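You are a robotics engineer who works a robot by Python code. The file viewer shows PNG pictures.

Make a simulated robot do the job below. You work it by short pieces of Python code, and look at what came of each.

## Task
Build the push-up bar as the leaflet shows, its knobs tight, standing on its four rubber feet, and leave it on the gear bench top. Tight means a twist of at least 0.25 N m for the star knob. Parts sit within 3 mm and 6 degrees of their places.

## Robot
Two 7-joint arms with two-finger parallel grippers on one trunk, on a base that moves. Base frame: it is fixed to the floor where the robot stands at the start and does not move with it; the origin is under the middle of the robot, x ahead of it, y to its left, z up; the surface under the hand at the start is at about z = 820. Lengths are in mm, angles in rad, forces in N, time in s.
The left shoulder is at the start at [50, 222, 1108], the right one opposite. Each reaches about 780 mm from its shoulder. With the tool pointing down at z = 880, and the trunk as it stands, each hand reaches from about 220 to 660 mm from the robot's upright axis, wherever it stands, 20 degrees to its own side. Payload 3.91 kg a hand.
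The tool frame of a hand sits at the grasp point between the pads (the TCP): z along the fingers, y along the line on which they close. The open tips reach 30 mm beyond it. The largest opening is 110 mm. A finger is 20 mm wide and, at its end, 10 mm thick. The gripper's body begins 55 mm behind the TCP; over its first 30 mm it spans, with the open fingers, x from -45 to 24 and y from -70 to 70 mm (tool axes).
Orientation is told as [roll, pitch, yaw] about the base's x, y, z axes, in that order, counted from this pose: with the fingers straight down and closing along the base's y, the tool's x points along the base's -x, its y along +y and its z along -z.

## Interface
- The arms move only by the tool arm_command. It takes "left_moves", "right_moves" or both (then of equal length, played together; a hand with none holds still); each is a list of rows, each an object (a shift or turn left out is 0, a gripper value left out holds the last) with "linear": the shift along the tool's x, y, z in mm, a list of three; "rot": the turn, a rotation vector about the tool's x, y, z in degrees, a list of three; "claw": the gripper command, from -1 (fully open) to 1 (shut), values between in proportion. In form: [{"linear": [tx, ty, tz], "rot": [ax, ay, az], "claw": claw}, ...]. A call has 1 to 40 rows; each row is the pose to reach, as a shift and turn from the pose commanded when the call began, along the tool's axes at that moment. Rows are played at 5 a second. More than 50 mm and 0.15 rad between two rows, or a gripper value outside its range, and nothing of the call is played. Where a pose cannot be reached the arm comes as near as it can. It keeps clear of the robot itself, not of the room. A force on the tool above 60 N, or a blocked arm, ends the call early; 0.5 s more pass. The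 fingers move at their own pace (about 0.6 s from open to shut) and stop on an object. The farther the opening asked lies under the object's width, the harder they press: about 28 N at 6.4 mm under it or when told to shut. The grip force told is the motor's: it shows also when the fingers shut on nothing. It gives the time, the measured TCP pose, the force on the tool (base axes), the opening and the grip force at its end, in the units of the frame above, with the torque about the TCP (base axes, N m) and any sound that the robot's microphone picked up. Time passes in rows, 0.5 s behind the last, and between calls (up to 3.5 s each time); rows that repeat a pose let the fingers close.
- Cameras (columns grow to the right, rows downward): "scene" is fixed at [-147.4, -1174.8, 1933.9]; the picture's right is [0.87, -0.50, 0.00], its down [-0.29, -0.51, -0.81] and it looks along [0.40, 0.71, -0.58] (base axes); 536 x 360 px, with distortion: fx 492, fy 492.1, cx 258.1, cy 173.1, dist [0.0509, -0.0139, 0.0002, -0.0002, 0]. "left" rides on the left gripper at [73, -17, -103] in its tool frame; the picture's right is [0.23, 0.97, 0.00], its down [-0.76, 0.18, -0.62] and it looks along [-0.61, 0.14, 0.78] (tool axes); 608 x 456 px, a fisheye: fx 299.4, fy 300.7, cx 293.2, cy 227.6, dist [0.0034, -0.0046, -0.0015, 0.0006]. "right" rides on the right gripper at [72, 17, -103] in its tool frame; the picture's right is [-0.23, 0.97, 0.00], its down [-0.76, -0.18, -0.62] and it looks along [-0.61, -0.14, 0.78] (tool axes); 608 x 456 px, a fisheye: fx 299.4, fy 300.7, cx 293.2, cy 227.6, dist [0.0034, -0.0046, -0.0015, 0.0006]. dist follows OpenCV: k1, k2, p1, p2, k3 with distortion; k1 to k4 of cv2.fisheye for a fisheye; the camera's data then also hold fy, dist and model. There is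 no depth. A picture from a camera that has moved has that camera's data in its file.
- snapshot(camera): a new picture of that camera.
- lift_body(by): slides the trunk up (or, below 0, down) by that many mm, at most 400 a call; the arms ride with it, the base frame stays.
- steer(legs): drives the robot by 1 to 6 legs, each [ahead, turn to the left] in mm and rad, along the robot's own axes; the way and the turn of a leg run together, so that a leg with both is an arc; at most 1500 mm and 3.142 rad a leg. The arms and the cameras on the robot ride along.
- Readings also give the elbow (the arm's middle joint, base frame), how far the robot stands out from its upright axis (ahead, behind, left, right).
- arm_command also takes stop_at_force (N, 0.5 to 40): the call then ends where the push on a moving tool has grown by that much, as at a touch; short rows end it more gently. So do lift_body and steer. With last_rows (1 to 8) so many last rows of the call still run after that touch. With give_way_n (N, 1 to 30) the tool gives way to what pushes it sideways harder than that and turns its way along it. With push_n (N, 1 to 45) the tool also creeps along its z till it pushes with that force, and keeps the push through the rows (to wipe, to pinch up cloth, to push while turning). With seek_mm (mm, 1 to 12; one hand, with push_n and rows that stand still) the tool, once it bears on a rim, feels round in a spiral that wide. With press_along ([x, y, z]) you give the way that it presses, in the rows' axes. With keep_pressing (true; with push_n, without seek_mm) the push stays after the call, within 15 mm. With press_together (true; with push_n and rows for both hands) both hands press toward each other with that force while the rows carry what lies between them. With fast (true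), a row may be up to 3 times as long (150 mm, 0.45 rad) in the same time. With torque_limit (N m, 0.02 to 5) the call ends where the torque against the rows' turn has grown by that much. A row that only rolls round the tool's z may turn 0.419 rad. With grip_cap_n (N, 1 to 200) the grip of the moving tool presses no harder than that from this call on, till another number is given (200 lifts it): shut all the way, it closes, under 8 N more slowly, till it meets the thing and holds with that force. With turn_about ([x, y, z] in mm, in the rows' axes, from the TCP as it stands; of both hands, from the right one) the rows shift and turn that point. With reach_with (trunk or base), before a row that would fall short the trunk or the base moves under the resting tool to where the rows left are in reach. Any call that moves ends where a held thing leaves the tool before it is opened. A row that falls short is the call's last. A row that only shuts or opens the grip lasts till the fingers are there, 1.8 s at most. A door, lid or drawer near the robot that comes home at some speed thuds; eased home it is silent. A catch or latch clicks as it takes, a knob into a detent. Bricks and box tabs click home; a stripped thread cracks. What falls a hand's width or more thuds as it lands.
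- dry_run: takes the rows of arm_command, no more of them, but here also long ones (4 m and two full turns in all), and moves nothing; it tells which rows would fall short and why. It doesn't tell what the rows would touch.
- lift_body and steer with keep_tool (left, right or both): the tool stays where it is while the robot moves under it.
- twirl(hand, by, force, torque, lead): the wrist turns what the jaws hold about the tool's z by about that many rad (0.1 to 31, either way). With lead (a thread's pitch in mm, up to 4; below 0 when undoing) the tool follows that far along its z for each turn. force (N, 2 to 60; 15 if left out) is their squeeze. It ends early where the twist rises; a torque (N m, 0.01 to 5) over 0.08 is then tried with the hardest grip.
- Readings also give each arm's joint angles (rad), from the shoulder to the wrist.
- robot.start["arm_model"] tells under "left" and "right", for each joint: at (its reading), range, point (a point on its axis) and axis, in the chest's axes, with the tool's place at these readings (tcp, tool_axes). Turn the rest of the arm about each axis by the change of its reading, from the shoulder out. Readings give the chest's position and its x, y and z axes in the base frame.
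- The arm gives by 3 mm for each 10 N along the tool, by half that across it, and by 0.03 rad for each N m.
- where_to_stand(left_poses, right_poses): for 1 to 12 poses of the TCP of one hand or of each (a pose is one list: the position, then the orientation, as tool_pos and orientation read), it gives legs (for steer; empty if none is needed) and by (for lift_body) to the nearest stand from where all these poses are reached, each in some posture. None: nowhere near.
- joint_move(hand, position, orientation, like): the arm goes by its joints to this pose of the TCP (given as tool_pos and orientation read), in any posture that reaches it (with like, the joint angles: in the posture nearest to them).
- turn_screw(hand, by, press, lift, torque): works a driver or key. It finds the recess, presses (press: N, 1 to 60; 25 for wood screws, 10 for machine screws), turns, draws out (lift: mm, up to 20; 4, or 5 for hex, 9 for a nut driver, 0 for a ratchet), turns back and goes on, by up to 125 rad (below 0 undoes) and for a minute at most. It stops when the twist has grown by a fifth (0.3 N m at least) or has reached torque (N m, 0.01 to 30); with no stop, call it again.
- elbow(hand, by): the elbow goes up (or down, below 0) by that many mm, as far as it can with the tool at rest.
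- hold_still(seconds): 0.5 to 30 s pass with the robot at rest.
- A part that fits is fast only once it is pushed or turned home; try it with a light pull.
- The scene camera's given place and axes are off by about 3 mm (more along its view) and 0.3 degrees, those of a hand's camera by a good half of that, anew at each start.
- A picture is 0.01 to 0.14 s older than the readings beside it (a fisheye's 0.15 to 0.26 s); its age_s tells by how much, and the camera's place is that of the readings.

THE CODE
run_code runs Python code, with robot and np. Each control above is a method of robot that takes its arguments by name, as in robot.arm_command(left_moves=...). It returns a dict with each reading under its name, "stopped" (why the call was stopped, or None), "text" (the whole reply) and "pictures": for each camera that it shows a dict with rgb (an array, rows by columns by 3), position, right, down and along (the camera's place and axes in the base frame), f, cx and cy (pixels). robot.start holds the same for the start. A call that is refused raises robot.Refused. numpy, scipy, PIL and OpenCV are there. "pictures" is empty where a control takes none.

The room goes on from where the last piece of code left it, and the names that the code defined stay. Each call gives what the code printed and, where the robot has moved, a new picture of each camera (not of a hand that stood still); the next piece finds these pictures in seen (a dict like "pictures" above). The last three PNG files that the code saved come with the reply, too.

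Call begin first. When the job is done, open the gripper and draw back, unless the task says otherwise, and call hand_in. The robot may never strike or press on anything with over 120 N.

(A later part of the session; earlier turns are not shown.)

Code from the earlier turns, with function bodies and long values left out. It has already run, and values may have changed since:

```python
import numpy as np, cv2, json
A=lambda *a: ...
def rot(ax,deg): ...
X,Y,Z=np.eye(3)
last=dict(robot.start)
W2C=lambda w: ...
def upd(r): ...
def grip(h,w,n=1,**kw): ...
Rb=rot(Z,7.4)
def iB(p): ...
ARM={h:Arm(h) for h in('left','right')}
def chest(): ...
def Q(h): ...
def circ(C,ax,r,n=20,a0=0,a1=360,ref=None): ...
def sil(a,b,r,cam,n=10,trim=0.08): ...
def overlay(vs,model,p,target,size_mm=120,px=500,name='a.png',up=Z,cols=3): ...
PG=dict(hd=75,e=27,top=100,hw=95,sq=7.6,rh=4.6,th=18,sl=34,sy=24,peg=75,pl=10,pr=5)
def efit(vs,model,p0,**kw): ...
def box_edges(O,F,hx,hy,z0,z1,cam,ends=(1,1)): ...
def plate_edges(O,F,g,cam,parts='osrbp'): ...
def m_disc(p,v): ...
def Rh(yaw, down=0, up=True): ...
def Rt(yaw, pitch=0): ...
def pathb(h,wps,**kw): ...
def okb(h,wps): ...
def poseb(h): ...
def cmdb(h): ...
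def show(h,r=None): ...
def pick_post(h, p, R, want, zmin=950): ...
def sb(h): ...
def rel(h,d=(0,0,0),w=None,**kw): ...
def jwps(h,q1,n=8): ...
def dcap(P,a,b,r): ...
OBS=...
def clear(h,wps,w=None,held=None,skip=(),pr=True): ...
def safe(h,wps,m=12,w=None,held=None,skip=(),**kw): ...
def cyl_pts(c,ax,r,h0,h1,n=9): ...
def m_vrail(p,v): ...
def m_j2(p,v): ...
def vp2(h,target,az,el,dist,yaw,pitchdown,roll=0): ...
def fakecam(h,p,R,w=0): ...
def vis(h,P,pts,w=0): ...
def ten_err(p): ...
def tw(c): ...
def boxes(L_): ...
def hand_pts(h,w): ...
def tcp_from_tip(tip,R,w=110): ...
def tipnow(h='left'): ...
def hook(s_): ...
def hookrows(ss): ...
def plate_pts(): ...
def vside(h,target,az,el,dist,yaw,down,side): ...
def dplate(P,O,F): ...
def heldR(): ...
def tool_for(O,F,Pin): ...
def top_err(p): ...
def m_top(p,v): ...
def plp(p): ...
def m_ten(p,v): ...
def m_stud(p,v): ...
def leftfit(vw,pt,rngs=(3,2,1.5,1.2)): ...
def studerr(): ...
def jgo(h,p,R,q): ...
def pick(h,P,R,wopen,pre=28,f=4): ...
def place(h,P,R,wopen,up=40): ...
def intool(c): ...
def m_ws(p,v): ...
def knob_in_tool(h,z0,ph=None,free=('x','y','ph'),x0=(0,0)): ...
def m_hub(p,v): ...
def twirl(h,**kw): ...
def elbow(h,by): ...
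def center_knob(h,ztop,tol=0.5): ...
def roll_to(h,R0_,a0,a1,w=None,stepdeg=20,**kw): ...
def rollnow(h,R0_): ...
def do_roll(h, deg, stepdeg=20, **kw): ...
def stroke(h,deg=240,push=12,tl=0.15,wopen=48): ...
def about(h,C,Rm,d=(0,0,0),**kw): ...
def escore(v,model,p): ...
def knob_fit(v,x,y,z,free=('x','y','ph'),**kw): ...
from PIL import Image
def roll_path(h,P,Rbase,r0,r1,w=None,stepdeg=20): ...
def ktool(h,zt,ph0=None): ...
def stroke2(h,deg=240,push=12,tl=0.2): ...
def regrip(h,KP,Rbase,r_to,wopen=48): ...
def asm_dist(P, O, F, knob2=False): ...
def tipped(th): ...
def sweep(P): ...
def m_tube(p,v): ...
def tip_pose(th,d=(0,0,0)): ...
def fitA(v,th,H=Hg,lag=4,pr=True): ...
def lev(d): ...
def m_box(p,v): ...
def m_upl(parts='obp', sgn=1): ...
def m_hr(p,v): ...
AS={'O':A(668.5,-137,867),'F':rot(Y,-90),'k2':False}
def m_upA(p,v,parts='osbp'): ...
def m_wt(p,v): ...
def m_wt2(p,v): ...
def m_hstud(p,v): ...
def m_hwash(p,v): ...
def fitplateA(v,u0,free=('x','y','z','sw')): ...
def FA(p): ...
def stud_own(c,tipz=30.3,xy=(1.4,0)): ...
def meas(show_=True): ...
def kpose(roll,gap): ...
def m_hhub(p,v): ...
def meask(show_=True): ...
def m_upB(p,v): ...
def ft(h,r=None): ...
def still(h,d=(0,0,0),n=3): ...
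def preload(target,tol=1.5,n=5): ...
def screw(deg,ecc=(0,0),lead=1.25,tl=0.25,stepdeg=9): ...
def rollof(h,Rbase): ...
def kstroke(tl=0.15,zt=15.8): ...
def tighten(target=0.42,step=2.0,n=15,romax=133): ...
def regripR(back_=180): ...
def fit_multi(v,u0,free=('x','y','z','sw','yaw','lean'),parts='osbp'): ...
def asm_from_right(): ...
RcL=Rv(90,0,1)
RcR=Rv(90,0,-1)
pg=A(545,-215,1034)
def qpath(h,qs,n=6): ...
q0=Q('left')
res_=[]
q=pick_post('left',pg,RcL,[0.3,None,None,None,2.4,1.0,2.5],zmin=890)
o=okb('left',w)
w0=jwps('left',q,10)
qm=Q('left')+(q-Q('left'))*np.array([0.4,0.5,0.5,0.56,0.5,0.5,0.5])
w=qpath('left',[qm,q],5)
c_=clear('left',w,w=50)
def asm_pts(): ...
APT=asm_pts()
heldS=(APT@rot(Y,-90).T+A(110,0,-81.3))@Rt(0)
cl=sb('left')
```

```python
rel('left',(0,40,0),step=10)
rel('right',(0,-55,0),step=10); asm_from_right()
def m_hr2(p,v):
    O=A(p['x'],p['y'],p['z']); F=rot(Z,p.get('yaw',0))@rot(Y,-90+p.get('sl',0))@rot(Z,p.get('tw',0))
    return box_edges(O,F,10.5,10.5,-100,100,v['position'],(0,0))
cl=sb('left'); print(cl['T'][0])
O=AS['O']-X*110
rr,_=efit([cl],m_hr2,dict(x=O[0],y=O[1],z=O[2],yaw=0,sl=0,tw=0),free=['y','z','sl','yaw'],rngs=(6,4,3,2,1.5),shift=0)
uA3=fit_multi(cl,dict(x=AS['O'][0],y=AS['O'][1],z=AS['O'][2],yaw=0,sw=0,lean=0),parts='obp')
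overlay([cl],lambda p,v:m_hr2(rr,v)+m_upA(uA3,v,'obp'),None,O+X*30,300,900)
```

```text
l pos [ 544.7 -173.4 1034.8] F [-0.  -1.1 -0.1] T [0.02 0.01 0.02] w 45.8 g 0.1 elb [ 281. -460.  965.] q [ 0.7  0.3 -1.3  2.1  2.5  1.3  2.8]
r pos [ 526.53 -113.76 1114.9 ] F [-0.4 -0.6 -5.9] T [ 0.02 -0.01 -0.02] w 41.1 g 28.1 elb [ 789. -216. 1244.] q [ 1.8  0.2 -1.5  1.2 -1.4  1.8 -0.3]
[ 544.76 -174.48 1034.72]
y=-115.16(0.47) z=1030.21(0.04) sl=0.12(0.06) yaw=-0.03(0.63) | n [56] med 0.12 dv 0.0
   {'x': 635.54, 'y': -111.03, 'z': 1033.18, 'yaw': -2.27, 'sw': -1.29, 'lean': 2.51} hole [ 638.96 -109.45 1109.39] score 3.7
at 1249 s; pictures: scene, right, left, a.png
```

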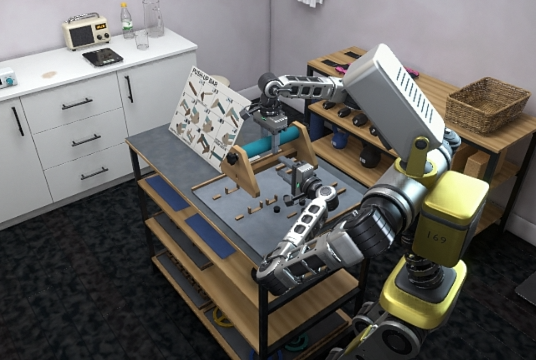

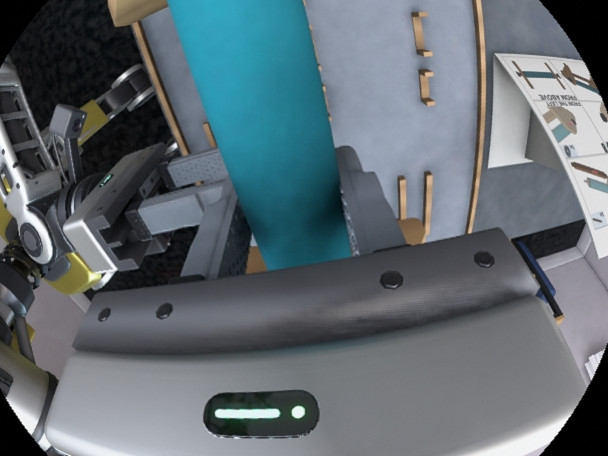

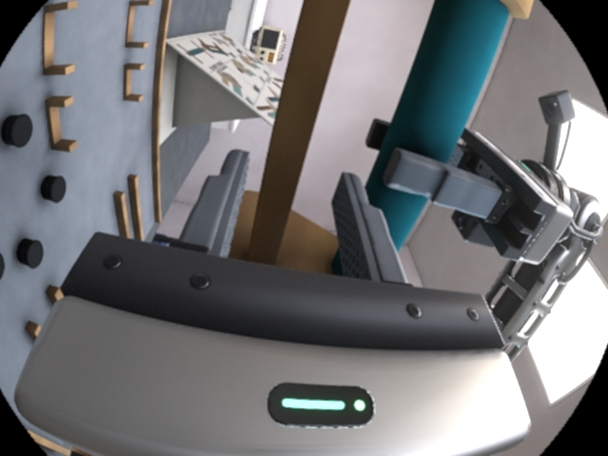

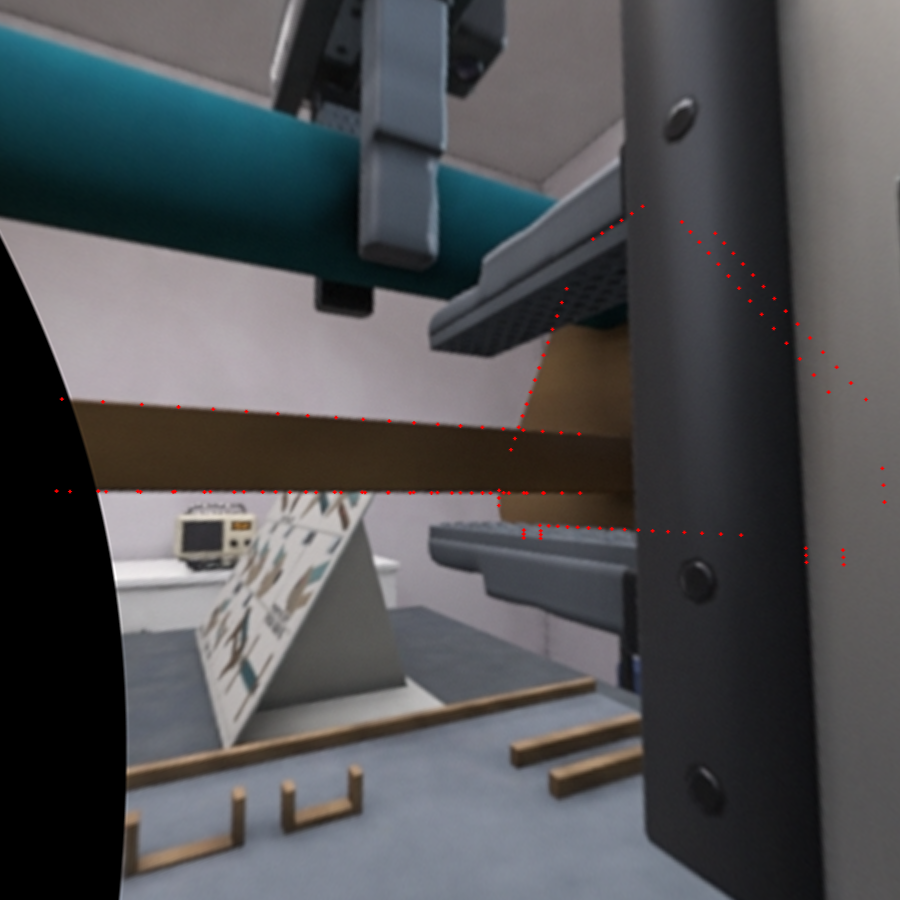

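```python
rel('right',(0,-20,4.5),step=8,quiet=True)
rel('right',(0,-33,0),step=4,stop_at_force=4); asm_from_right()
for it in range(3):
    cl=sb('left'); O=AS['O']-X*110
    rr,_=efit([cl],m_hr2,dict(x=O[0],y=O[1],z=O[2]-3,yaw=0,sl=0,tw=0),free=['y','z','sl'],rngs=(6,4,3,2,1.5),shift=0)
    e=A(rr['x'],rr['y'],rr['z'])-cl['T'][0]; print(e)
    if abs(e[2])<0.9: break
    rel('right',(0,0,-e[2]*0.75),quiet=True); asm_from_right()
overlay([cl],m_hr2,rr,O,160,600)
grip('left',26,quiet=True); grip('left',0,2); show('right')
```

```text
r pos [ 527.14 -167.29 1118.5 ] F [-0.6 -0.7 -6.7] T [ 0.03 -0.02  0.  ] w 41.1 g 28.1 elb [ 806. -217. 1246.] q [ 1.8  0.3 -1.4  1.4 -1.4  1.8 -0.1]
y=-172.68(0.26) z=1033.36(0.05) sl=0.06(0.06) | n [25] med 0.05 dv 0.0
[-17.75   1.85  -1.4 ]
y=-168.62(0.29) z=1036.03(0.06) sl=0.06(0.05) | n [27] med 0.03 dv 0.0
[-17.8    5.93   1.26]
y=-168.65(0.29) z=1035.95(0.06) sl=0.06(0.05) | n [27] med 0.05 dv 0.0
[-17.8    5.9    1.18]
l pos [ 545.   -173.44 1035.  ] F [-2.1 -0.   0. ] T [ 0.02 -0.01 -0.02] w 21.3 g 28.1 elb [ 279. -460.  967.] q [ 0.7  0.3 -1.4  2.1  2.5  1.3  2.9]
r pos [ 526.8  -167.65 1117.9 ] F [ 0.9 -0.2 -6.4] T [ 0.   -0.07 -0.01] w 41.1 g 28.1 elb [ 804. -218. 1247.] q [ 1.8  0.3 -1.4  1.4 -1.4  1.8 -0.1]
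at 1257 s; pictures: scene, right, left, a.png
```

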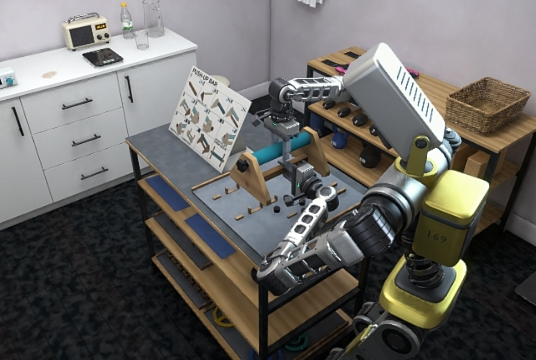

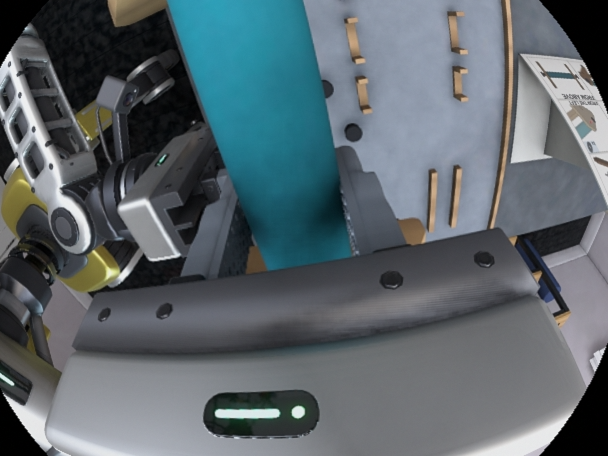

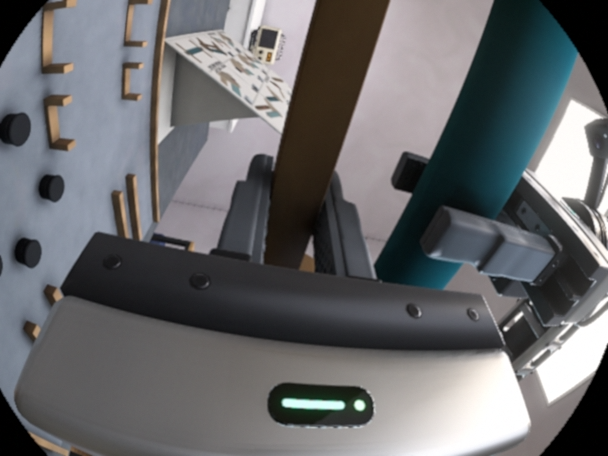

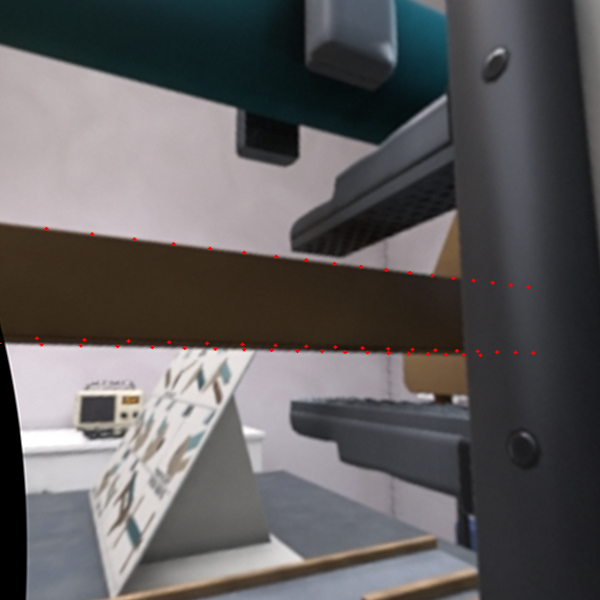

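```python
grip('right',44,quiet=True); r=upd(robot.hold_still(seconds=0.6)); show('left'); show('right')
grip('right',52,quiet=True); grip('right',74,quiet=True); r=upd(robot.hold_still(seconds=0.6)); show('left')
if last['left_ft_force'][2]<-4.5:
    rel('right',(0,0,62),step=8,stop_at_force=5)
cr=sb('right'); cl=sb('left')
print(clear('right',[(A(700,-170,1190),Rt(0)),(A(860,-170,1130),Rt(0))]),okb('right',[(A(700,-170,1190),Rt(0)),(A(860,-170,1130),Rt(0))]))
```

```text
l pos [ 545.43 -174.   1033.2 ] F [-0.6 -0.1 -0.7] T [-0.06 -0.13 -0.03] w 21.3 g 27.8 elb [ 280. -459.  967.] q [ 0.7  0.3 -1.4  2.1  2.5  1.3  2.9]
r pos [ 526.81 -167.55 1117.7 ] F [-0.3  0.2  0.4] T [0.   0.01 0.03] w 44.2 g 0.1 elb [ 802. -218. 1245.] q [ 1.8  0.3 -1.4  1.4 -1.4  1.8 -0.1]
l pos [ 545.43 -174.   1033.2 ] F [-0.  -0.1  0.1] T [-0.06 -0.11 -0.01] w 21.3 g 27.2 elb [ 280. -459.  967.] q [ 0.7  0.3 -1.4  2.1  2.5  1.3  2.9]
  clear {'asm': 5, 'other': 14}
5.377434318768804 True
at 1262 s; pictures: scene, right
```

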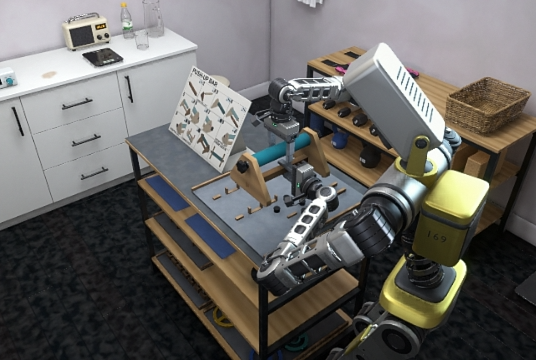

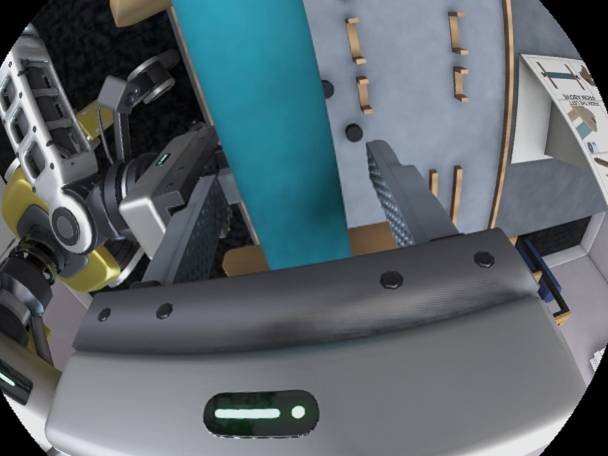

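```python
rel('right',(0,0,62),step=6,stop_at_force=5); show('left')
safe('right',[(A(700,-170,1190),Rt(0)),(A(860,-150,1130),Rt(0))],m=10)
cr=sb('right'); cl=sb('left'); show('left')
```

```text
r pos [ 525.88 -166.92 1180.8 ] F [-0.9 -0.1 -0.6] T [0.06 0.01 0.03] w 73.8 g 0.0 elb [ 798. -236. 1296.] q [ 2.   0.2 -1.5  1.3 -1.2  1.8 -0.2]
l pos [ 543.52 -174.76 1033.5 ] F [-0.  -0.8 -0.2] T [-0.04 -0.14 -0.03] w 21.3 g 28.1 elb [ 278. -462.  966.] q [ 0.7  0.3 -1.4  2.1  2.5  1.3  2.9]
  clear {'asm': 19, 'other': 49}
r pos [ 860.94 -151.65 1129.6 ] F [-1.   0.1  0.2] T [-0.01 -0.02  0.  ] w 73.8 g 0.0 elb [1064. -334. 1226.] q [ 2.   1.3 -1.7  1.9 -1.3  1.9 -0.7]
l pos [ 543.52 -174.76 1033.4 ] F [ 0.5 -0.1 -1. ] T [-0.02 -0.12  0.02] w 21.3 g 28.2 elb [ 277. -457.  968.] q [ 0.7  0.3 -1.4  2.1  2.5  1.3  2.9]
at 1269 s; pictures: scene, right
```

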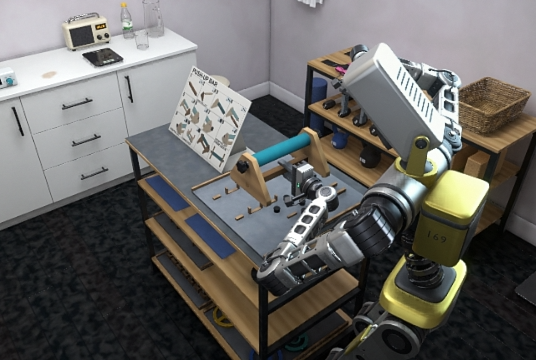

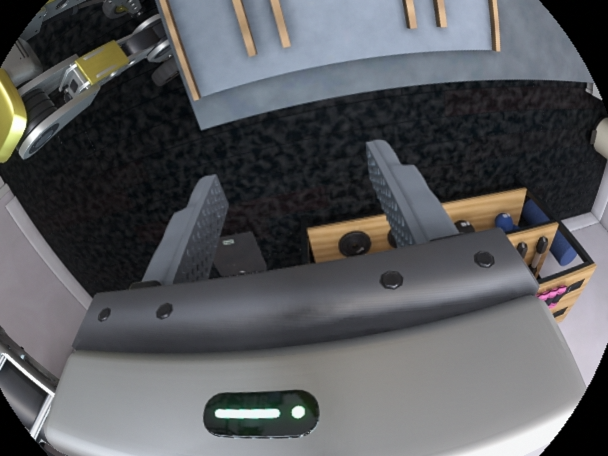

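```python
Ot=A(-92,0,6); Ft=np.array([[0,0,1.],[1,0,0],[0,1,0]]); heldL=APT@Ft.T+Ot
def asm_from_left():
    p,R=cmdb('left'); AS['O']=p+R@Ot; AS['F']=R@Ft
Pf=A(545,-178,1048)
wps=[(Pf,RcL)]+[(Pf,RcL@rot(Z,a)) for a in (45,90,135,180)]
c_=clear('left',wps,held=heldL,skip=('asm',)); o=okb('left',wps); print(c_,o)
assert c_>20 and o
pathb('left',wps[:3],astep=0.06); asm_from_left()
r=upd(robot.hold_still(seconds=0.6)); show('left')
cs=robot.snapshot(camera='scene')['pictures']['scene']; Image.fromarray(cs['rgb'][60:260,180:420]).resize((960,800)).save('b.png')
pathb('left',wps[3:],astep=0.06); asm_from_left()
r=upd(robot.hold_still(seconds=0.6)); show('left'); print(AS)
```

```text
clear {'bench': 54, 'feet': 43, 'blocks': 46}
43.38555020758103 True
l pos [ 543.94 -177.74 1046.9 ] F [-0.7 -0.  -6.6] T [-0.06  0.28 -0.02] w 21.3 g 28.5 elb [ 260. -409. 1043.] q [ 1.1  0.3 -1.6  2.1  2.6  1.5  1.5]
l pos [ 543.92 -177.13 1046.6 ] F [ 0.6 -0.2 -6.2] T [-0.05  0.27 -0.02] w 21.3 g 28.3 elb [ 260. -409. 1043.] q [ 1.1  0.3 -1.6  2.1  2.6  1.5  1.5]
l pos [ 544.15 -177.66 1046.8 ] F [-0.3 -0.2 -6.3] T [-0.04  0.14  0.04] w 21.3 g 27.8 elb [ 260. -392. 1068.] q [ 1.2  0.3 -1.7  2.1  2.7  1.5  0. ]
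l pos [ 544.49 -178.92 1047.6 ] F [ 0.2 -0.1 -5.4] T [-0.09  0.15  0.01] w 21.3 g 28.2 elb [ 260. -392. 1068.] q [ 1.2  0.3 -1.7  2.1  2.7  1.5  0. ]
{'O': array([ 453., -172., 1048.]), 'F': array([[ 0.,  0.,  1.],
       [-0.,  1., -0.],
       [-1., -0.,  0.]]), 'k2': True}
at 1282 s; pictures: scene, left, b.png
```

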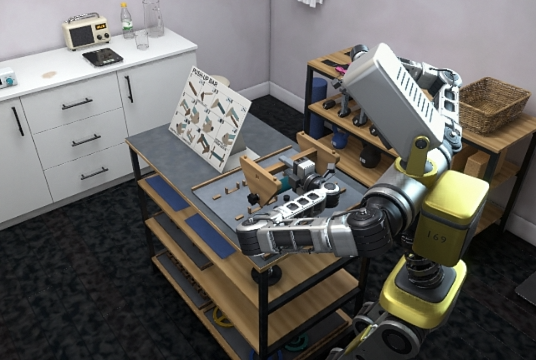

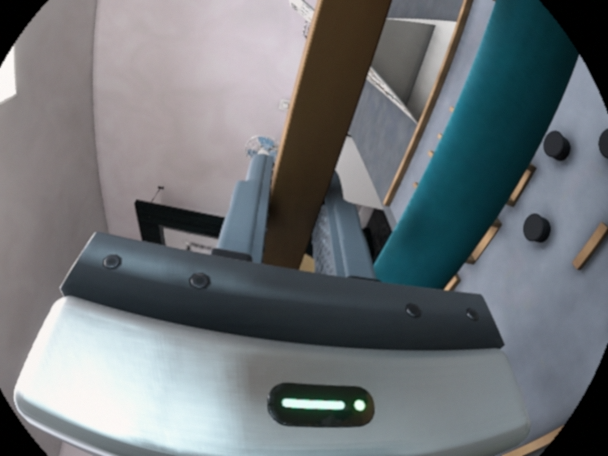

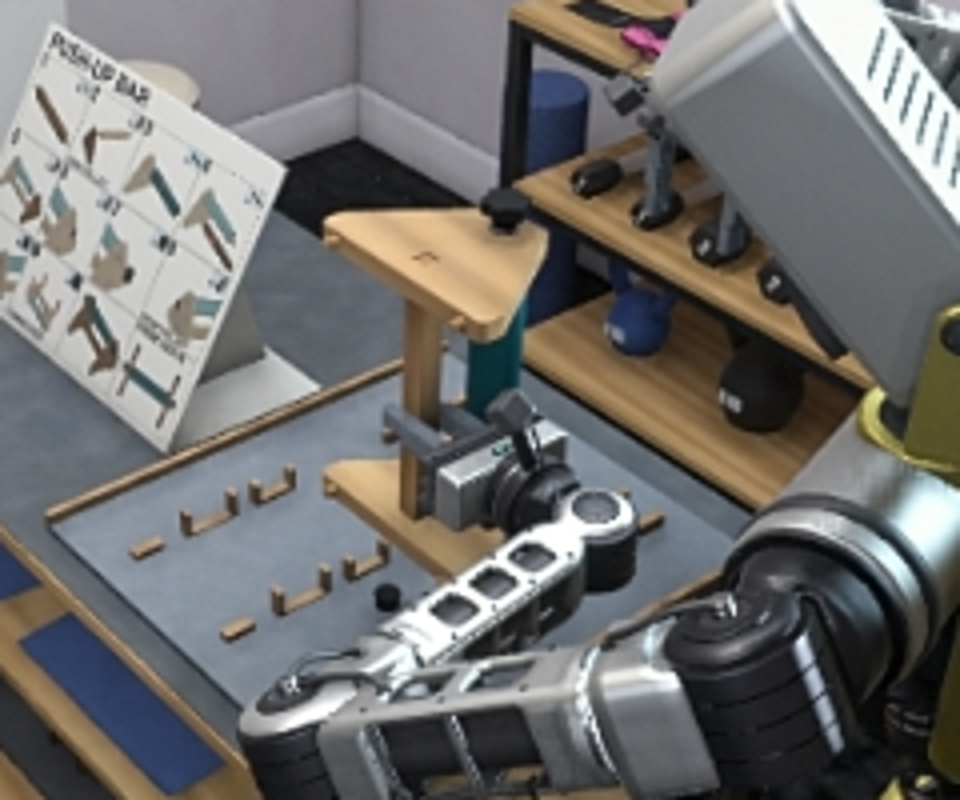

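```python
wps=[(A(420,-178,1048),RcR),(A(285,-178,1048),RcR)]
safe('left',wps,m=20,held=heldL,skip=('asm',),step=12); asm_from_left()
safe('right',[(A(700,-150,1040),Rt(0),W2C(36)),(A(640,-150,960),Rt(0))],m=20,w=36)
cr=sb('right')
F0=[(613,-103),(642,-155),(613,-197),(546,-131.6)]; FT=[]
for x,y in F0:
    f,_=efit([cr],m_disc,dict(x=x,y=y,z=842.5,r=11.5),free=['x','y','r'],rngs=(4,3,2,1.5),shift=0); FT.append(f)
overlay([cr],lambda p,v:sum([m_disc(f,v) for f in FT],[]),None,A(600,-150,840),170,800,up=X)
```

```text
clear {}
l pos [ 283.22 -177.35 1046.9 ] F [ 0.4  0.6 -7.4] T [-0.03  0.11  0.03] w 21.3 g 28.4 elb [ 107. -580. 1136.] q [ 1.3  1.2 -1.7  2.1  2.5  0.8  0.4]
  clear {}
r pos [ 639.96 -152.7   958.6 ] F [ 0.7 -1.  -1. ] T [0.   0.01 0.01] w 36.2 g 0.2 elb [ 913. -221. 1208.] q [ 1.7  0.6 -1.8  1.8 -1.5  1.4 -0.2]
x=613.42(0.12) y=-103.89(0.11) r=12.09(0.08) | n [20] med 0.21 dv 0.0
x=642.22(0.16) y=-155.28(0.11) r=11.98(0.10) | n [16] med 0.10 dv 0.0
x=614.84(0.14) y=-197.25(0.15) r=11.95(0.11) | n [18] med 0.15 dv 0.0
x=546.69(0.95) y=-131.71(0.38) r=11.62(0.86) | n [6] med 0.00 dv 0.0
at 1291 s; pictures: scene, right, left, a.png
```

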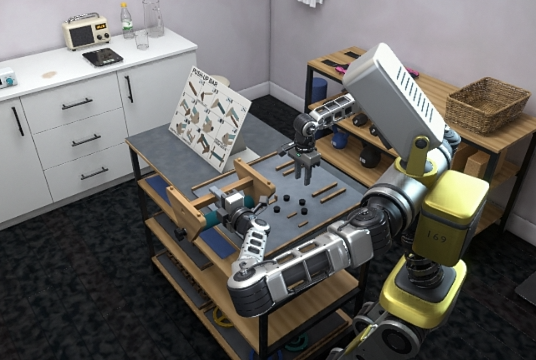

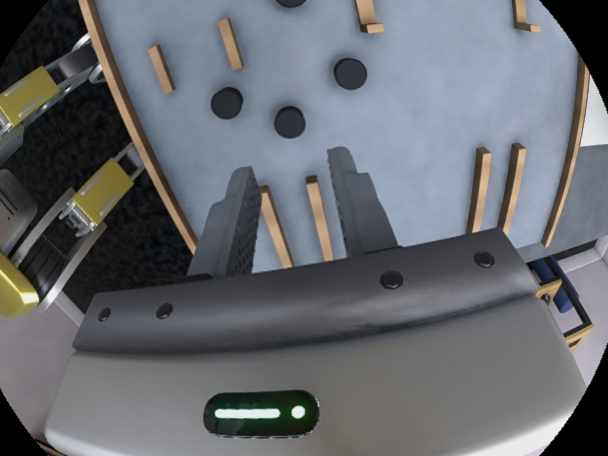

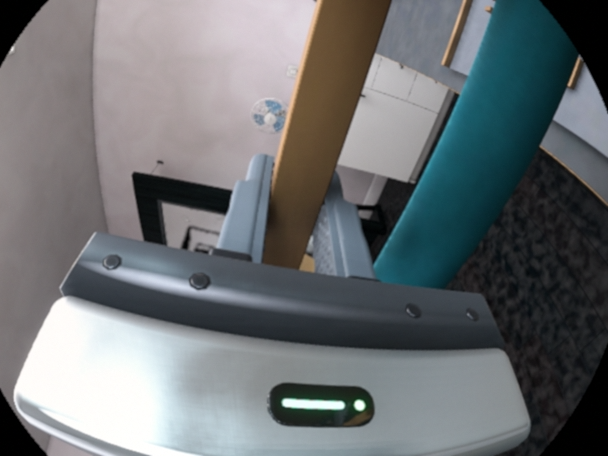

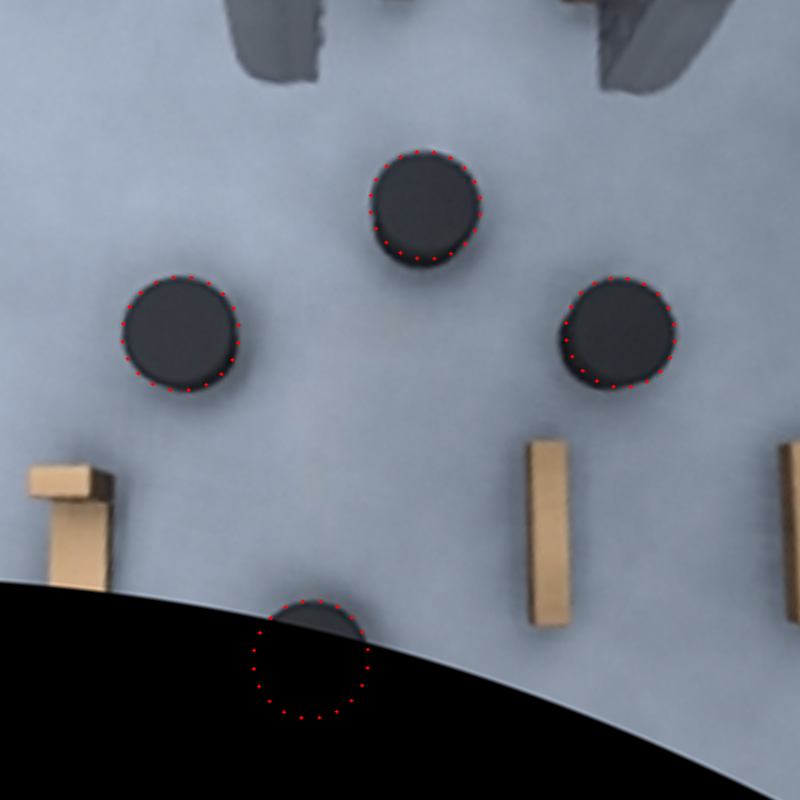

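```python
def m_foot(p,v): return [circ(A(p['x'],p['y'],p['z']),Z,p['r'],20)]
def foot_tool(z0,x0=(0,0),free=('x','y')):
    c=sb('right'); g=intool(c); zt=z0 if z0 is not None else c['T'][0][2]-842.5
    def mdl(p,v):
        O=A(p['x'],p['y'],p['z']); cc=v['position']
        return [circ(O,Z,p['r'],14,80,280,ref=cc-O),circ(O+Z*13,Z,p['r']-0.4,8,-60,60,ref=cc-O)]
    f,_=efit([g],mdl,dict(x=x0[0],y=x0[1],z=zt,r=11.9),free=list(free),rngs=(4,3,2,1.5),shift=0,verbose=False)
    print('  foot in tool %.2f %.2f %.2f'%(f['x'],f['y'],f['z'])); return f,c,g,mdl
def pickfoot(x,y,R=None,zg=863):
    R=Rt(0) if R is None else R; P=A(x,y,zg)
    safe('right',[(P+Z*65,R,W2C(36)),(P+Z*22,R)],m=8,w=36,skip=('feet',),step=18,quiet=True)
    for it in range(3):
        f,c,g,mdl=foot_tool(None)
        if abs(f['x'])<1.2 and abs(f['y'])<1.2: break
        rel('right',c['T'][1]@A(f['x']*0.75,f['y']*0.75,0),quiet=True)
    r=rel('right',(0,0,-(c['T'][0][2]-zg)),step=3,stop_at_force=3,quiet=True)
    for it in range(3):
        f,c,g,mdl=foot_tool(None); dz=c['T'][0][2]-zg
        if abs(f['x'])<1.2 and abs(f['y'])<1.5 and abs(dz)<1.3: break
        rel('right',c['T'][1]@A(f['x']*0.65,f['y']*0.65,0)-Z*dz*0.6,quiet=True)
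    grip('right',0,2); f,c,g,mdl=foot_tool(None); zt=f['z']
    rel('right',(0,0,45),step=6,quiet=True); f,c,g,mdl=foot_tool(zt)
    overlay([g],mdl,f,A(0,0,zt),70,450,up=X)
    return f
def placefoot(x,y,zt,R=None):
    R=Rt(0) if R is None else R; P=A(x,y,842.5+zt)
    safe('right',[(P+Z*50,R),(P+Z*6,R)],m=5,skip=('feet',),step=18,quiet=True)
    rel('right',(0,0,-9),step=0.8,stop_at_force=2.5)
    grip('right',last['right_grip_width']+5,quiet=True); grip('right',36,quiet=True); rel('right',(0,0,45),step=8,quiet=True)
f=pickfoot(613.4,-103.9)
```

```text
clear {'bench': 27, 'cradles': 18, 'blocks': 51}
  foot in tool 0.07 0.18 42.11
  foot in tool -0.07 -0.24 20.96
r pos [ 614.64 -103.12  863.3 ] F [0.4 0.2 0.4] T [ 0.02 -0.01 -0.02] w 22.2 g 27.9 elb [ 859. -212. 1150.] q [ 1.5  0.5 -1.9  1.4 -1.6  1.2 -0.3]
  foot in tool -0.42 -0.39 20.62
  foot in tool -0.42 -0.48 20.62
at 1299 s; pictures: scene, right, a.png
```

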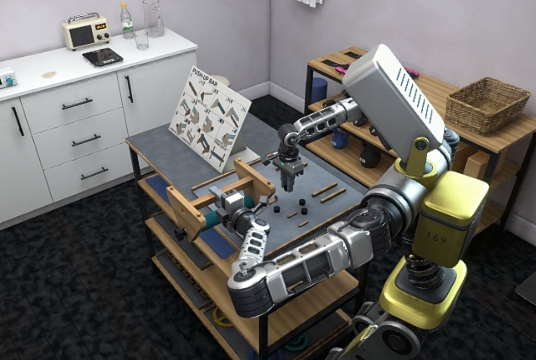

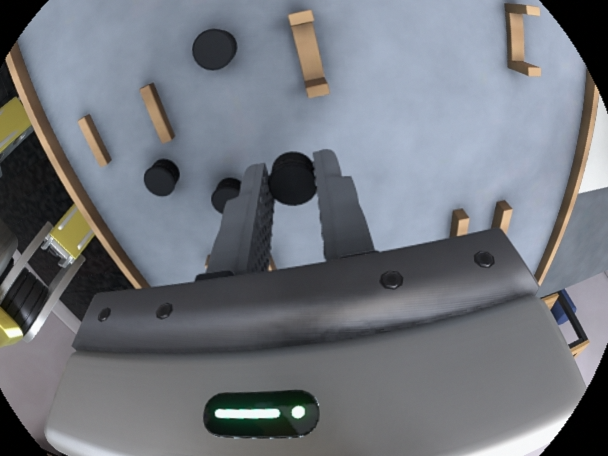

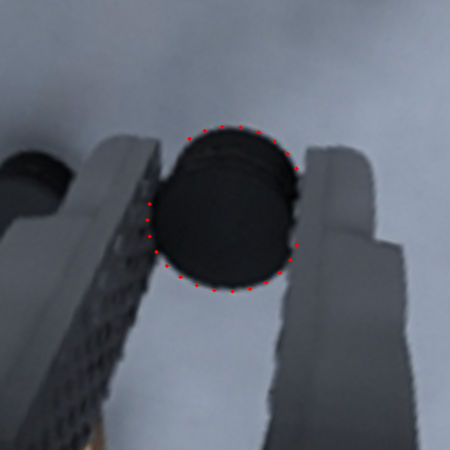

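```python
OBS['feet']=lambda P:np.min([dcap(P,A(x,y,829),A(x,y,832),12) for x,y in FEET],0) if FEET else np.full(len(P),999.)
FEET=[(642.2,-155.3),(614.8,-197.2),(546.7,-131.7)]
placefoot(812,-70,f['z'])
f=pickfoot(546.7,-131.7); assert 20<last['right_grip_width']<25
placefoot(772,-70,f['z'])
f=pickfoot(642.2,-155.3); assert 20<last['right_grip_width']<25
placefoot(732,-70,f['z'])
FEET=[(812,-70),(772,-70),(732,-70)]
cr=sb('right'); Image.fromarray(cr['rgb']).save('b.png')
fF=pickfoot(614.8,-197.2); assert 20<last['right_grip_width']<25
```

```text
clear {'bench': 11, 'cradles': 38, 'railsL': 57, 'restsR': 47}
  [stopped in row 10 (right hand): the force on the tool changed by as much as; 2.8 mm short]
r pos [812.39 -68.91 862.7 ] F [-0.1 -0.8  0.1] T [-0.03  0.   -0.03] w 22.2 g 28.5 elb [ 996. -263. 1165.] q [ 1.5  1.  -1.9  1.5 -1.6  1.2 -0.7]
  clear {'bench': 27, 'cradles': 14, 'railsL': 63, 'restsR': 46, 'asm': 15, 'blocks': 27}
  foot in tool 1.80 -0.39 41.79
  foot in tool -0.26 -0.54 42.27
  foot in tool -0.88 0.88 21.89
  foot in tool 0.07 -0.24 20.02
r pos [ 547.2  -131.67  861.6 ] F [-0.2 -0.4  0.1] T [-0.05  0.01 -0.02] w 22.0 g 28.6 elb [ 808. -211. 1143.] q [ 1.5  0.3 -1.9  1.3 -1.6  1.2 -0.2]
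  foot in tool -0.28 -0.48 19.97
  foot in tool -0.26 -0.60 19.97
  clear {'bench': 10, 'cradles': 26, 'railsL': 58, 'restsR': 46, 'asm': 26, 'blocks': 51}
  [stopped in row 10 (right hand): the force on the tool changed by as much as; 2.9 mm short]
r pos [771.63 -69.06 862.2 ] F [ 0.1 -0.9  0.7] T [-0.   -0.01 -0.03] w 22.0 g 28.1 elb [ 970. -249. 1158.] q [ 1.5  0.9 -1.9  1.5 -1.6  1.2 -0.7]
  clear {'bench': 27, 'cradles': 60, 'railsL': 66, 'restsR': 43, 'blocks': 39}
  foot in tool -0.05 0.49 41.46
  foot in tool -1.06 0.03 21.92
  foot in tool 0.03 0.45 20.28
r pos [ 642.24 -154.6   862.  ] F [-0.6 -0.2  0.1] T [0.01 0.02 0.  ] w 22.1 g 27.7 elb [ 904. -224. 1153.] q [ 1.4  0.6 -1.8  1.7 -1.7  1.2 -0.2]
  foot in tool -0.36 -0.60 19.98
  foot in tool -0.36 -0.69 19.98
  clear {'bench': 10, 'railsL': 57, 'restsR': 37, 'blocks': 61}
  [stopped in row 11 (right hand): the force on the tool changed by as much as; 3.9 mm short]
r pos [731.81 -70.54 863.3 ] F [ 0.4 -0.9  1. ] T [-0.01  0.01  0.  ] w 22.1 g 27.9 elb [ 947. -237. 1155.] q [ 1.4  0.8 -1.8  1.4 -1.6  1.2 -0.6]
  clear {'bench': 27, 'rim': 57, 'railsL': 69, 'restsR': 41, 'asm': 52, 'blocks': 20}
  foot in tool 1.31 -1.29 40.99
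  foot in tool -0.15 -0.13 41.41
  foot in tool -0.54 0.43 21.27
r pos [ 616.22 -198.82  863.9 ] F [-0.9  0.  -1.1] T [ 0.01  0.01 -0.01] w 22.3 g 28.1 elb [ 888. -220. 1144.] q [ 1.4  0.6 -1.8  1.8 -1.8  1.3 -0. ]
  foot in tool -0.49 -0.58 21.12
  foot in tool -0.49 -0.64 21.12
at 1360 s; pictures: scene, right, b.png, a.png
```

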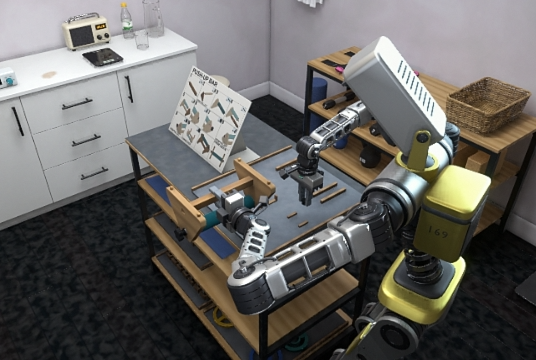

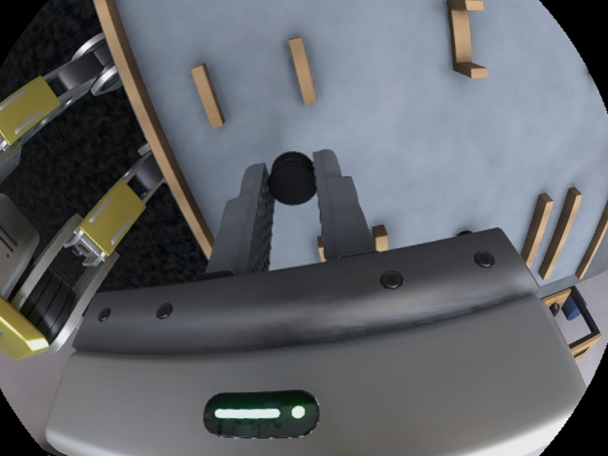

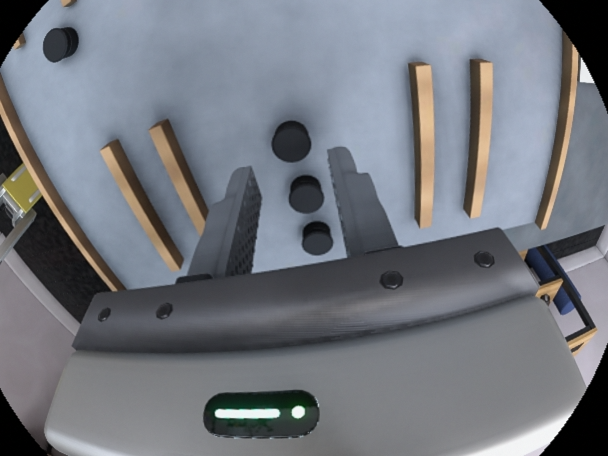

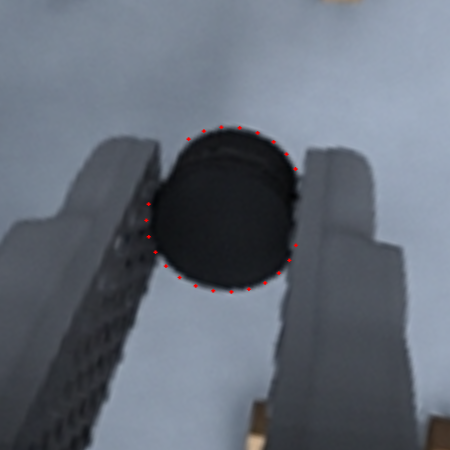

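```python
Rey=Rh(180,25,True)
safe('right',[(A(720,-205,960),Rt(0)),(A(790,-213,950),Rh(180,55,True)),(A(810,-213,935),Rey)],m=15,astep=0.1)
Prest=A(515,-219,931)
safe('left',[(A(420,-200,1030),RcR),(Prest+Z*60,RcR),(Prest+Z*18,RcR)],m=10,held=heldL,skip=('asm',),step=12); asm_from_left()
def FI(p): return A(p['x'],p['y'],p['z']),rot(Z,p.get('yaw',0))@rot(X,p.get('sw',0))@rot(Y,90+p.get('lean',0))
def m_inv(parts='osbp'):
    # upturned plate; x,y,z = square hole on the face that looks to +a
    return lambda p,v:plate_edges(*FI(p),PG,v['position'],parts)
def fit_inv(v,u0,free=('x','y','z','sw','yaw','lean'),parts='osbp',dys=(-3,0,3),sws=(-3,0,3),pr=True):
    o=[]; mdl=m_inv(parts)
    for sw in sws:
        for dy in dys:
            p=dict(u0); p['sw']=u0['sw']+sw; p['y']=u0['y']+dy
            u,_=efit([v],mdl,p,free=list(free),rngs=(4,3,2,1.5),shift=0,verbose=False); o.append((escore(v,mdl,u),u))
    s_,u=max(o,key=lambda a:a[0]); O,F=FI(u)
    if pr: print('  ',{k:round(float(u[k]),2) for k in u},'apex',(O+F@A(101.1,0,0)).round(1),'score %.1f'%s_)
    return u
cr=sb('right'); O=AS['O']+X*237.4
uI=fit_inv(cr,dict(x=O[0],y=O[1],z=O[2]-1,yaw=0,sw=0,lean=0))
overlay([cr],m_inv(),uI,A(660,-213,910),260,800)
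```

```text
clear {'bench': 56, 'restsR': 62, 'asm': 67, 'blocks': 50}
r pos [ 810.99 -211.71  934.1 ] F [ 0.7  0.4 -0.5] T [ 0.    0.01 -0.01] w 22.3 g 27.9 elb [1111. -412. 1183.] q [ 1.3  1.6 -1.9  1.9 -0.3  0.8 -2. ]
  clear {'bench': 20, 'rim': 38, 'restsR': 13, 'blocks': 23}
l pos [ 513.77 -219.8   947.3 ] F [ 0.9 -0.  -7. ] T [-0.06  0.12  0.  ] w 21.3 g 27.7 elb [ 237. -458. 1014.] q [ 0.9  0.4 -1.8  2.   2.3  1.5  0.2]
   {'x': 659.03, 'y': -212.66, 'z': 946.15, 'yaw': 0.34, 'sw': -0.1, 'lean': 0.38} apex [ 658.4 -212.8  845. ] score 5.3
at 1370 s; pictures: scene, right, left, a.png
```

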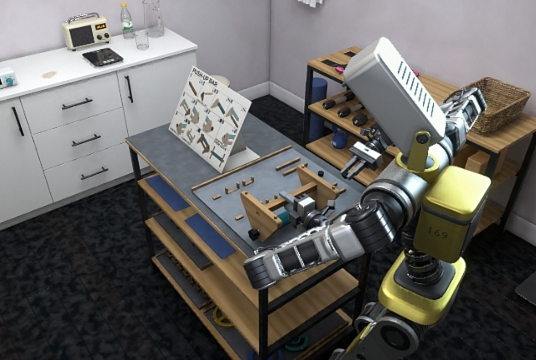

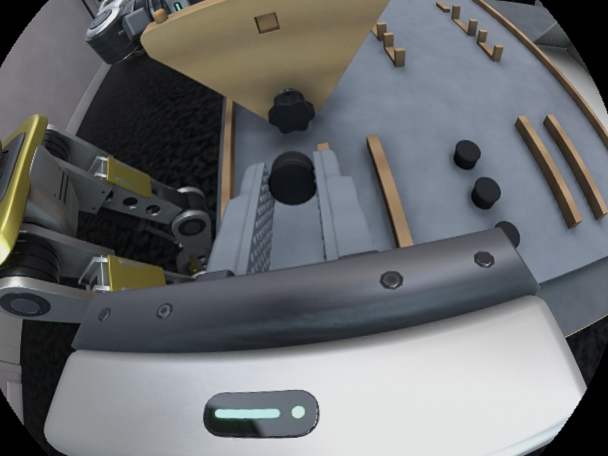

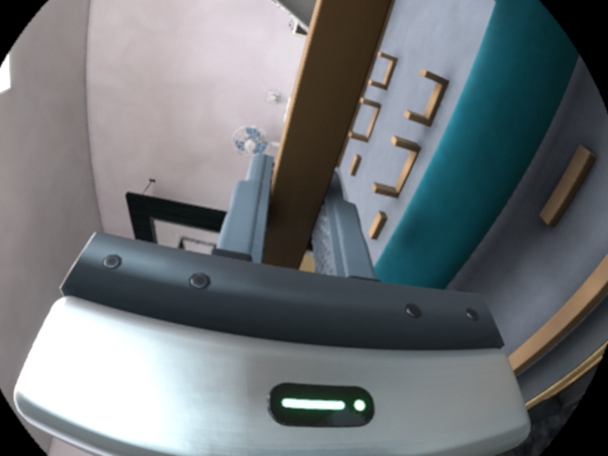

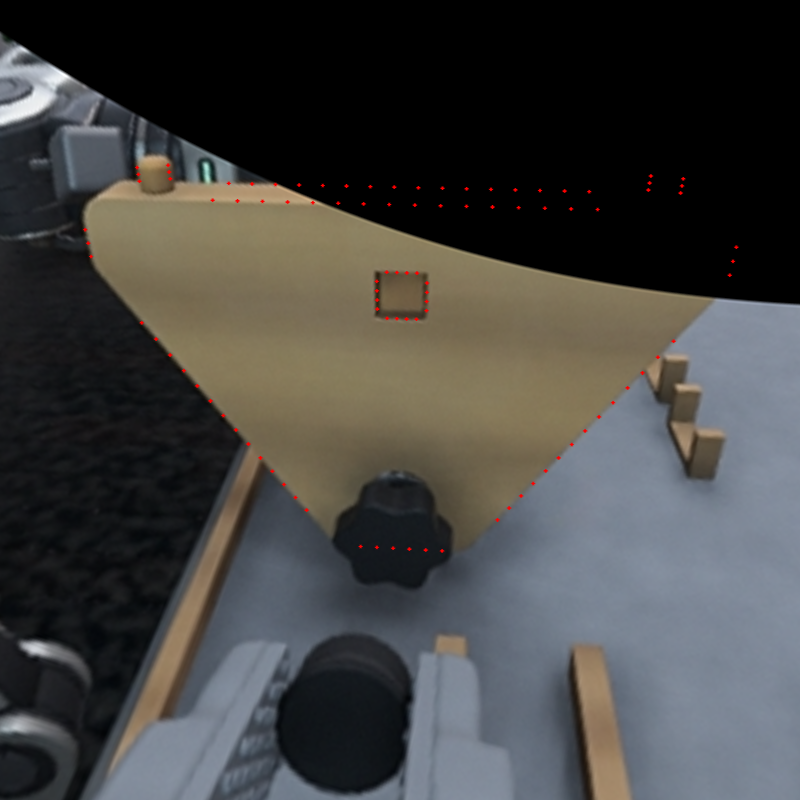

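```python
rel('left',(0,0,-12),step=2,stop_at_force=4)
for i in range(16):
    still('left',(0,0,-0.9),n=3); F,T_=ft('left'); print(poseb('left')[0],F.round(1),T_)
    if F[2]>9: break
asm_from_left()
cr=sb('right'); uI['z']-=16
uI=fit_inv(cr,uI)
overlay([cr],m_inv(),uI,A(660,-213,900),260,700)
```

```text
l pos [ 514.25 -218.45  937.6 ] F [-0.1  0.8 -6.9] T [-0.07  0.11  0.02] w 21.3 g 28.3 elb [ 239. -459. 1008.] q [ 0.9  0.4 -1.8  2.   2.3  1.4  0.2]
[ 514.73 -218.62  934.9 ] [ 0.1 -0.9 -6.9] [-0.03  0.09  0.  ]
[ 514.79 -217.41  934.2 ] [-0.5 -0.  -6.4] [-0.03  0.14  0.02]
[ 514.02 -218.62  933.9 ] [-0.1 -0.4 -7.9] [-0.04  0.12  0.03]
[ 513.88 -218.2   933.6 ] [ 0.7  0.1 -6.4] [-0.04  0.14  0.01]
[ 513.98 -218.22  933.6 ] [-0.3  0.1 -7.9] [-0.03  0.13 -0.02]
[ 514.72 -217.91  932.  ] [-0.5 -0.3 -5.2] [-0.04  0.02  0.01]
[ 515.1  -219.67  931.9 ] [-0.8 -0.5 -2.1] [-0.02  0.07  0.04]
[ 512.98 -219.7   930.6 ] [-0.2  0.  -0.1] [0.01 0.01 0.03]
[ 512.98 -219.7   930.6 ] [ 0.2 -0.4  3. ] [ 0.02  0.02 -0.04]
[ 512.96 -219.8   930.5 ] [0.5 1.3 3.8] [-0.01  0.06  0.01]
[ 512.96 -219.8   930.5 ] [-0.7  0.1  7.5] [-0.01  0.03 -0.03]
[ 512.98 -219.7   930.5 ] [-0.5 -0.2 10. ] [-0.02  0.05 -0.01]
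   {'x': 659.59, 'y': -211.59, 'z': 930.03, 'yaw': 0.14, 'sw': 0.02, 'lean': 0.55} apex [ 658.6 -211.6  828.9] score 6.3
at 1381 s; pictures: scene, left, a.png
```

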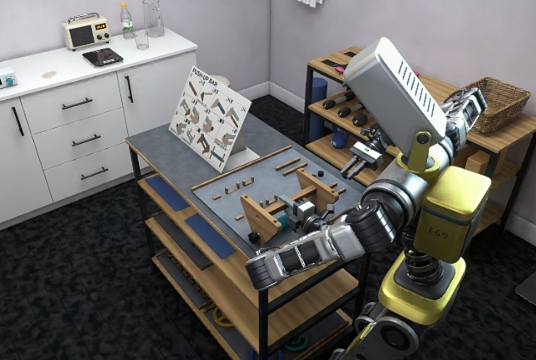

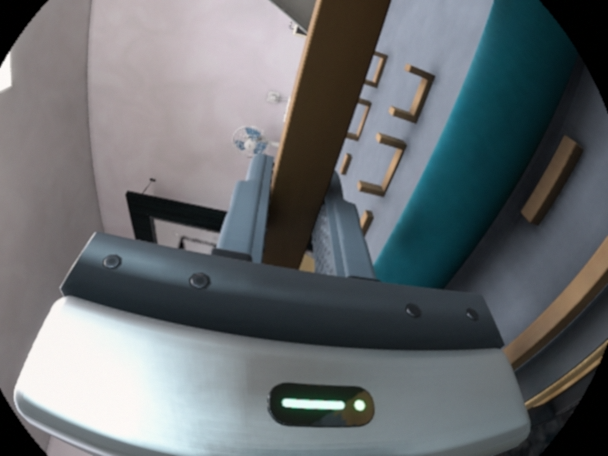

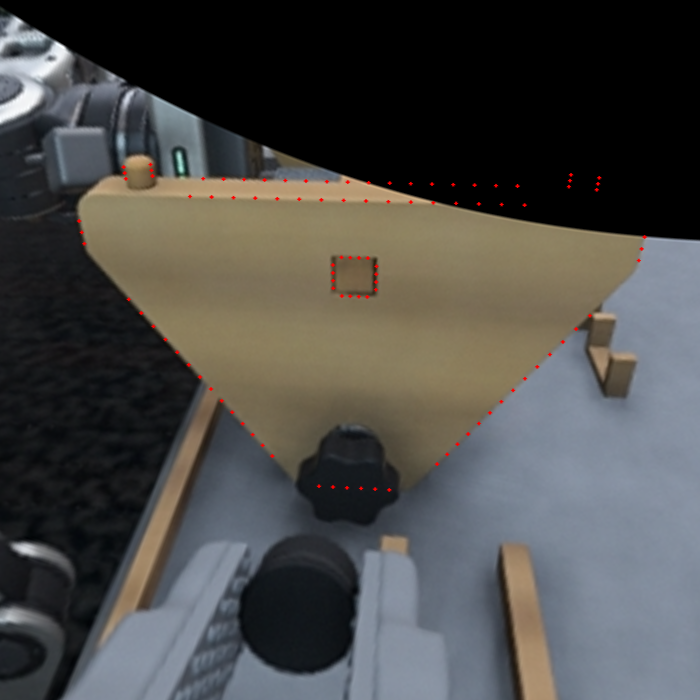

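```python
AS['O']=A(659.6-237.4,-211.6,930); AS['F']=rot(Y,90)
FZ=fF['z']+13.5; FX=A(fF['x'],fF['y'],FZ)
Rf=Rt(0)
def pegpos(u,s): O,F=FI(u); return O+F@A(-28-10,s*74.2,-8.7)
def hover(peg,gap,R=None): R=Rf if R is None else R; return peg+Z*gap-R@FX
pg1=pegpos(uI,1); print(pg1,pegpos(uI,-1))
safe('right',[(A(800,-190,1010),Rh(180,50,True)),(A(730,-150,1060),Rh(180,75,True)),(hover(pg1,34),Rf)],m=15,astep=0.1)
cr=sb('right')
def m_peg(p,v):
    T_=A(p['x'],p['y'],p['z']); c=v['position']
    return sil(T_-Z*2.5,T_-Z*9.5,p['r'],c,4,0.05)+[circ(T_-Z*10,Z,p['r'],6,-70,70,ref=c-T_),circ(T_-Z*1.2,Z,p['r']-0.3,6,110,250,ref=c-T_)]
u1=fit_inv(cr,uI,parts='obp',free=('x','y','z','yaw'),sws=(0,))
pp=pegpos(u1,1); print(pp)
pk,_=efit([cr],m_peg,dict(x=pp[0],y=pp[1],z=pp[2],r=4.4),free=['x','y','r'],rngs=(2,1.5,1.2),shift=0)
overlay([cr],m_inv('obp'),u1,A(651,-170,950),220,700,up=X,name='a.png'); overlay([cr],m_peg,pk,pp,60,600,up=X,name='b.png')
```

```text
[ 651.07 -137.42  968.14] [ 651.43 -285.82  968.09]
  clear {'asm': 38}
r pos [ 650.93 -137.38 1035.7 ] F [-0.7  1.1  0.7] T [-0.01  0.03  0.  ] w 22.3 g 27.7 elb [ 924. -230. 1232.] q [ 1.7  0.7 -1.7  1.7 -1.5  1.6 -0.3]
   {'x': 659.75, 'y': -210.58, 'z': 928.81, 'yaw': -0.44, 'sw': 0.02, 'lean': 0.55} apex [ 658.8 -210.5  827.7] score 7.2
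[ 651.98 -136.33  966.92]
x=652.58(0.17) y=-136.23(0.08) r=4.62(0.07) | n [16] med 0.12 dv 0.0
at 1384 s; pictures: scene, right, a.png, b.png
```

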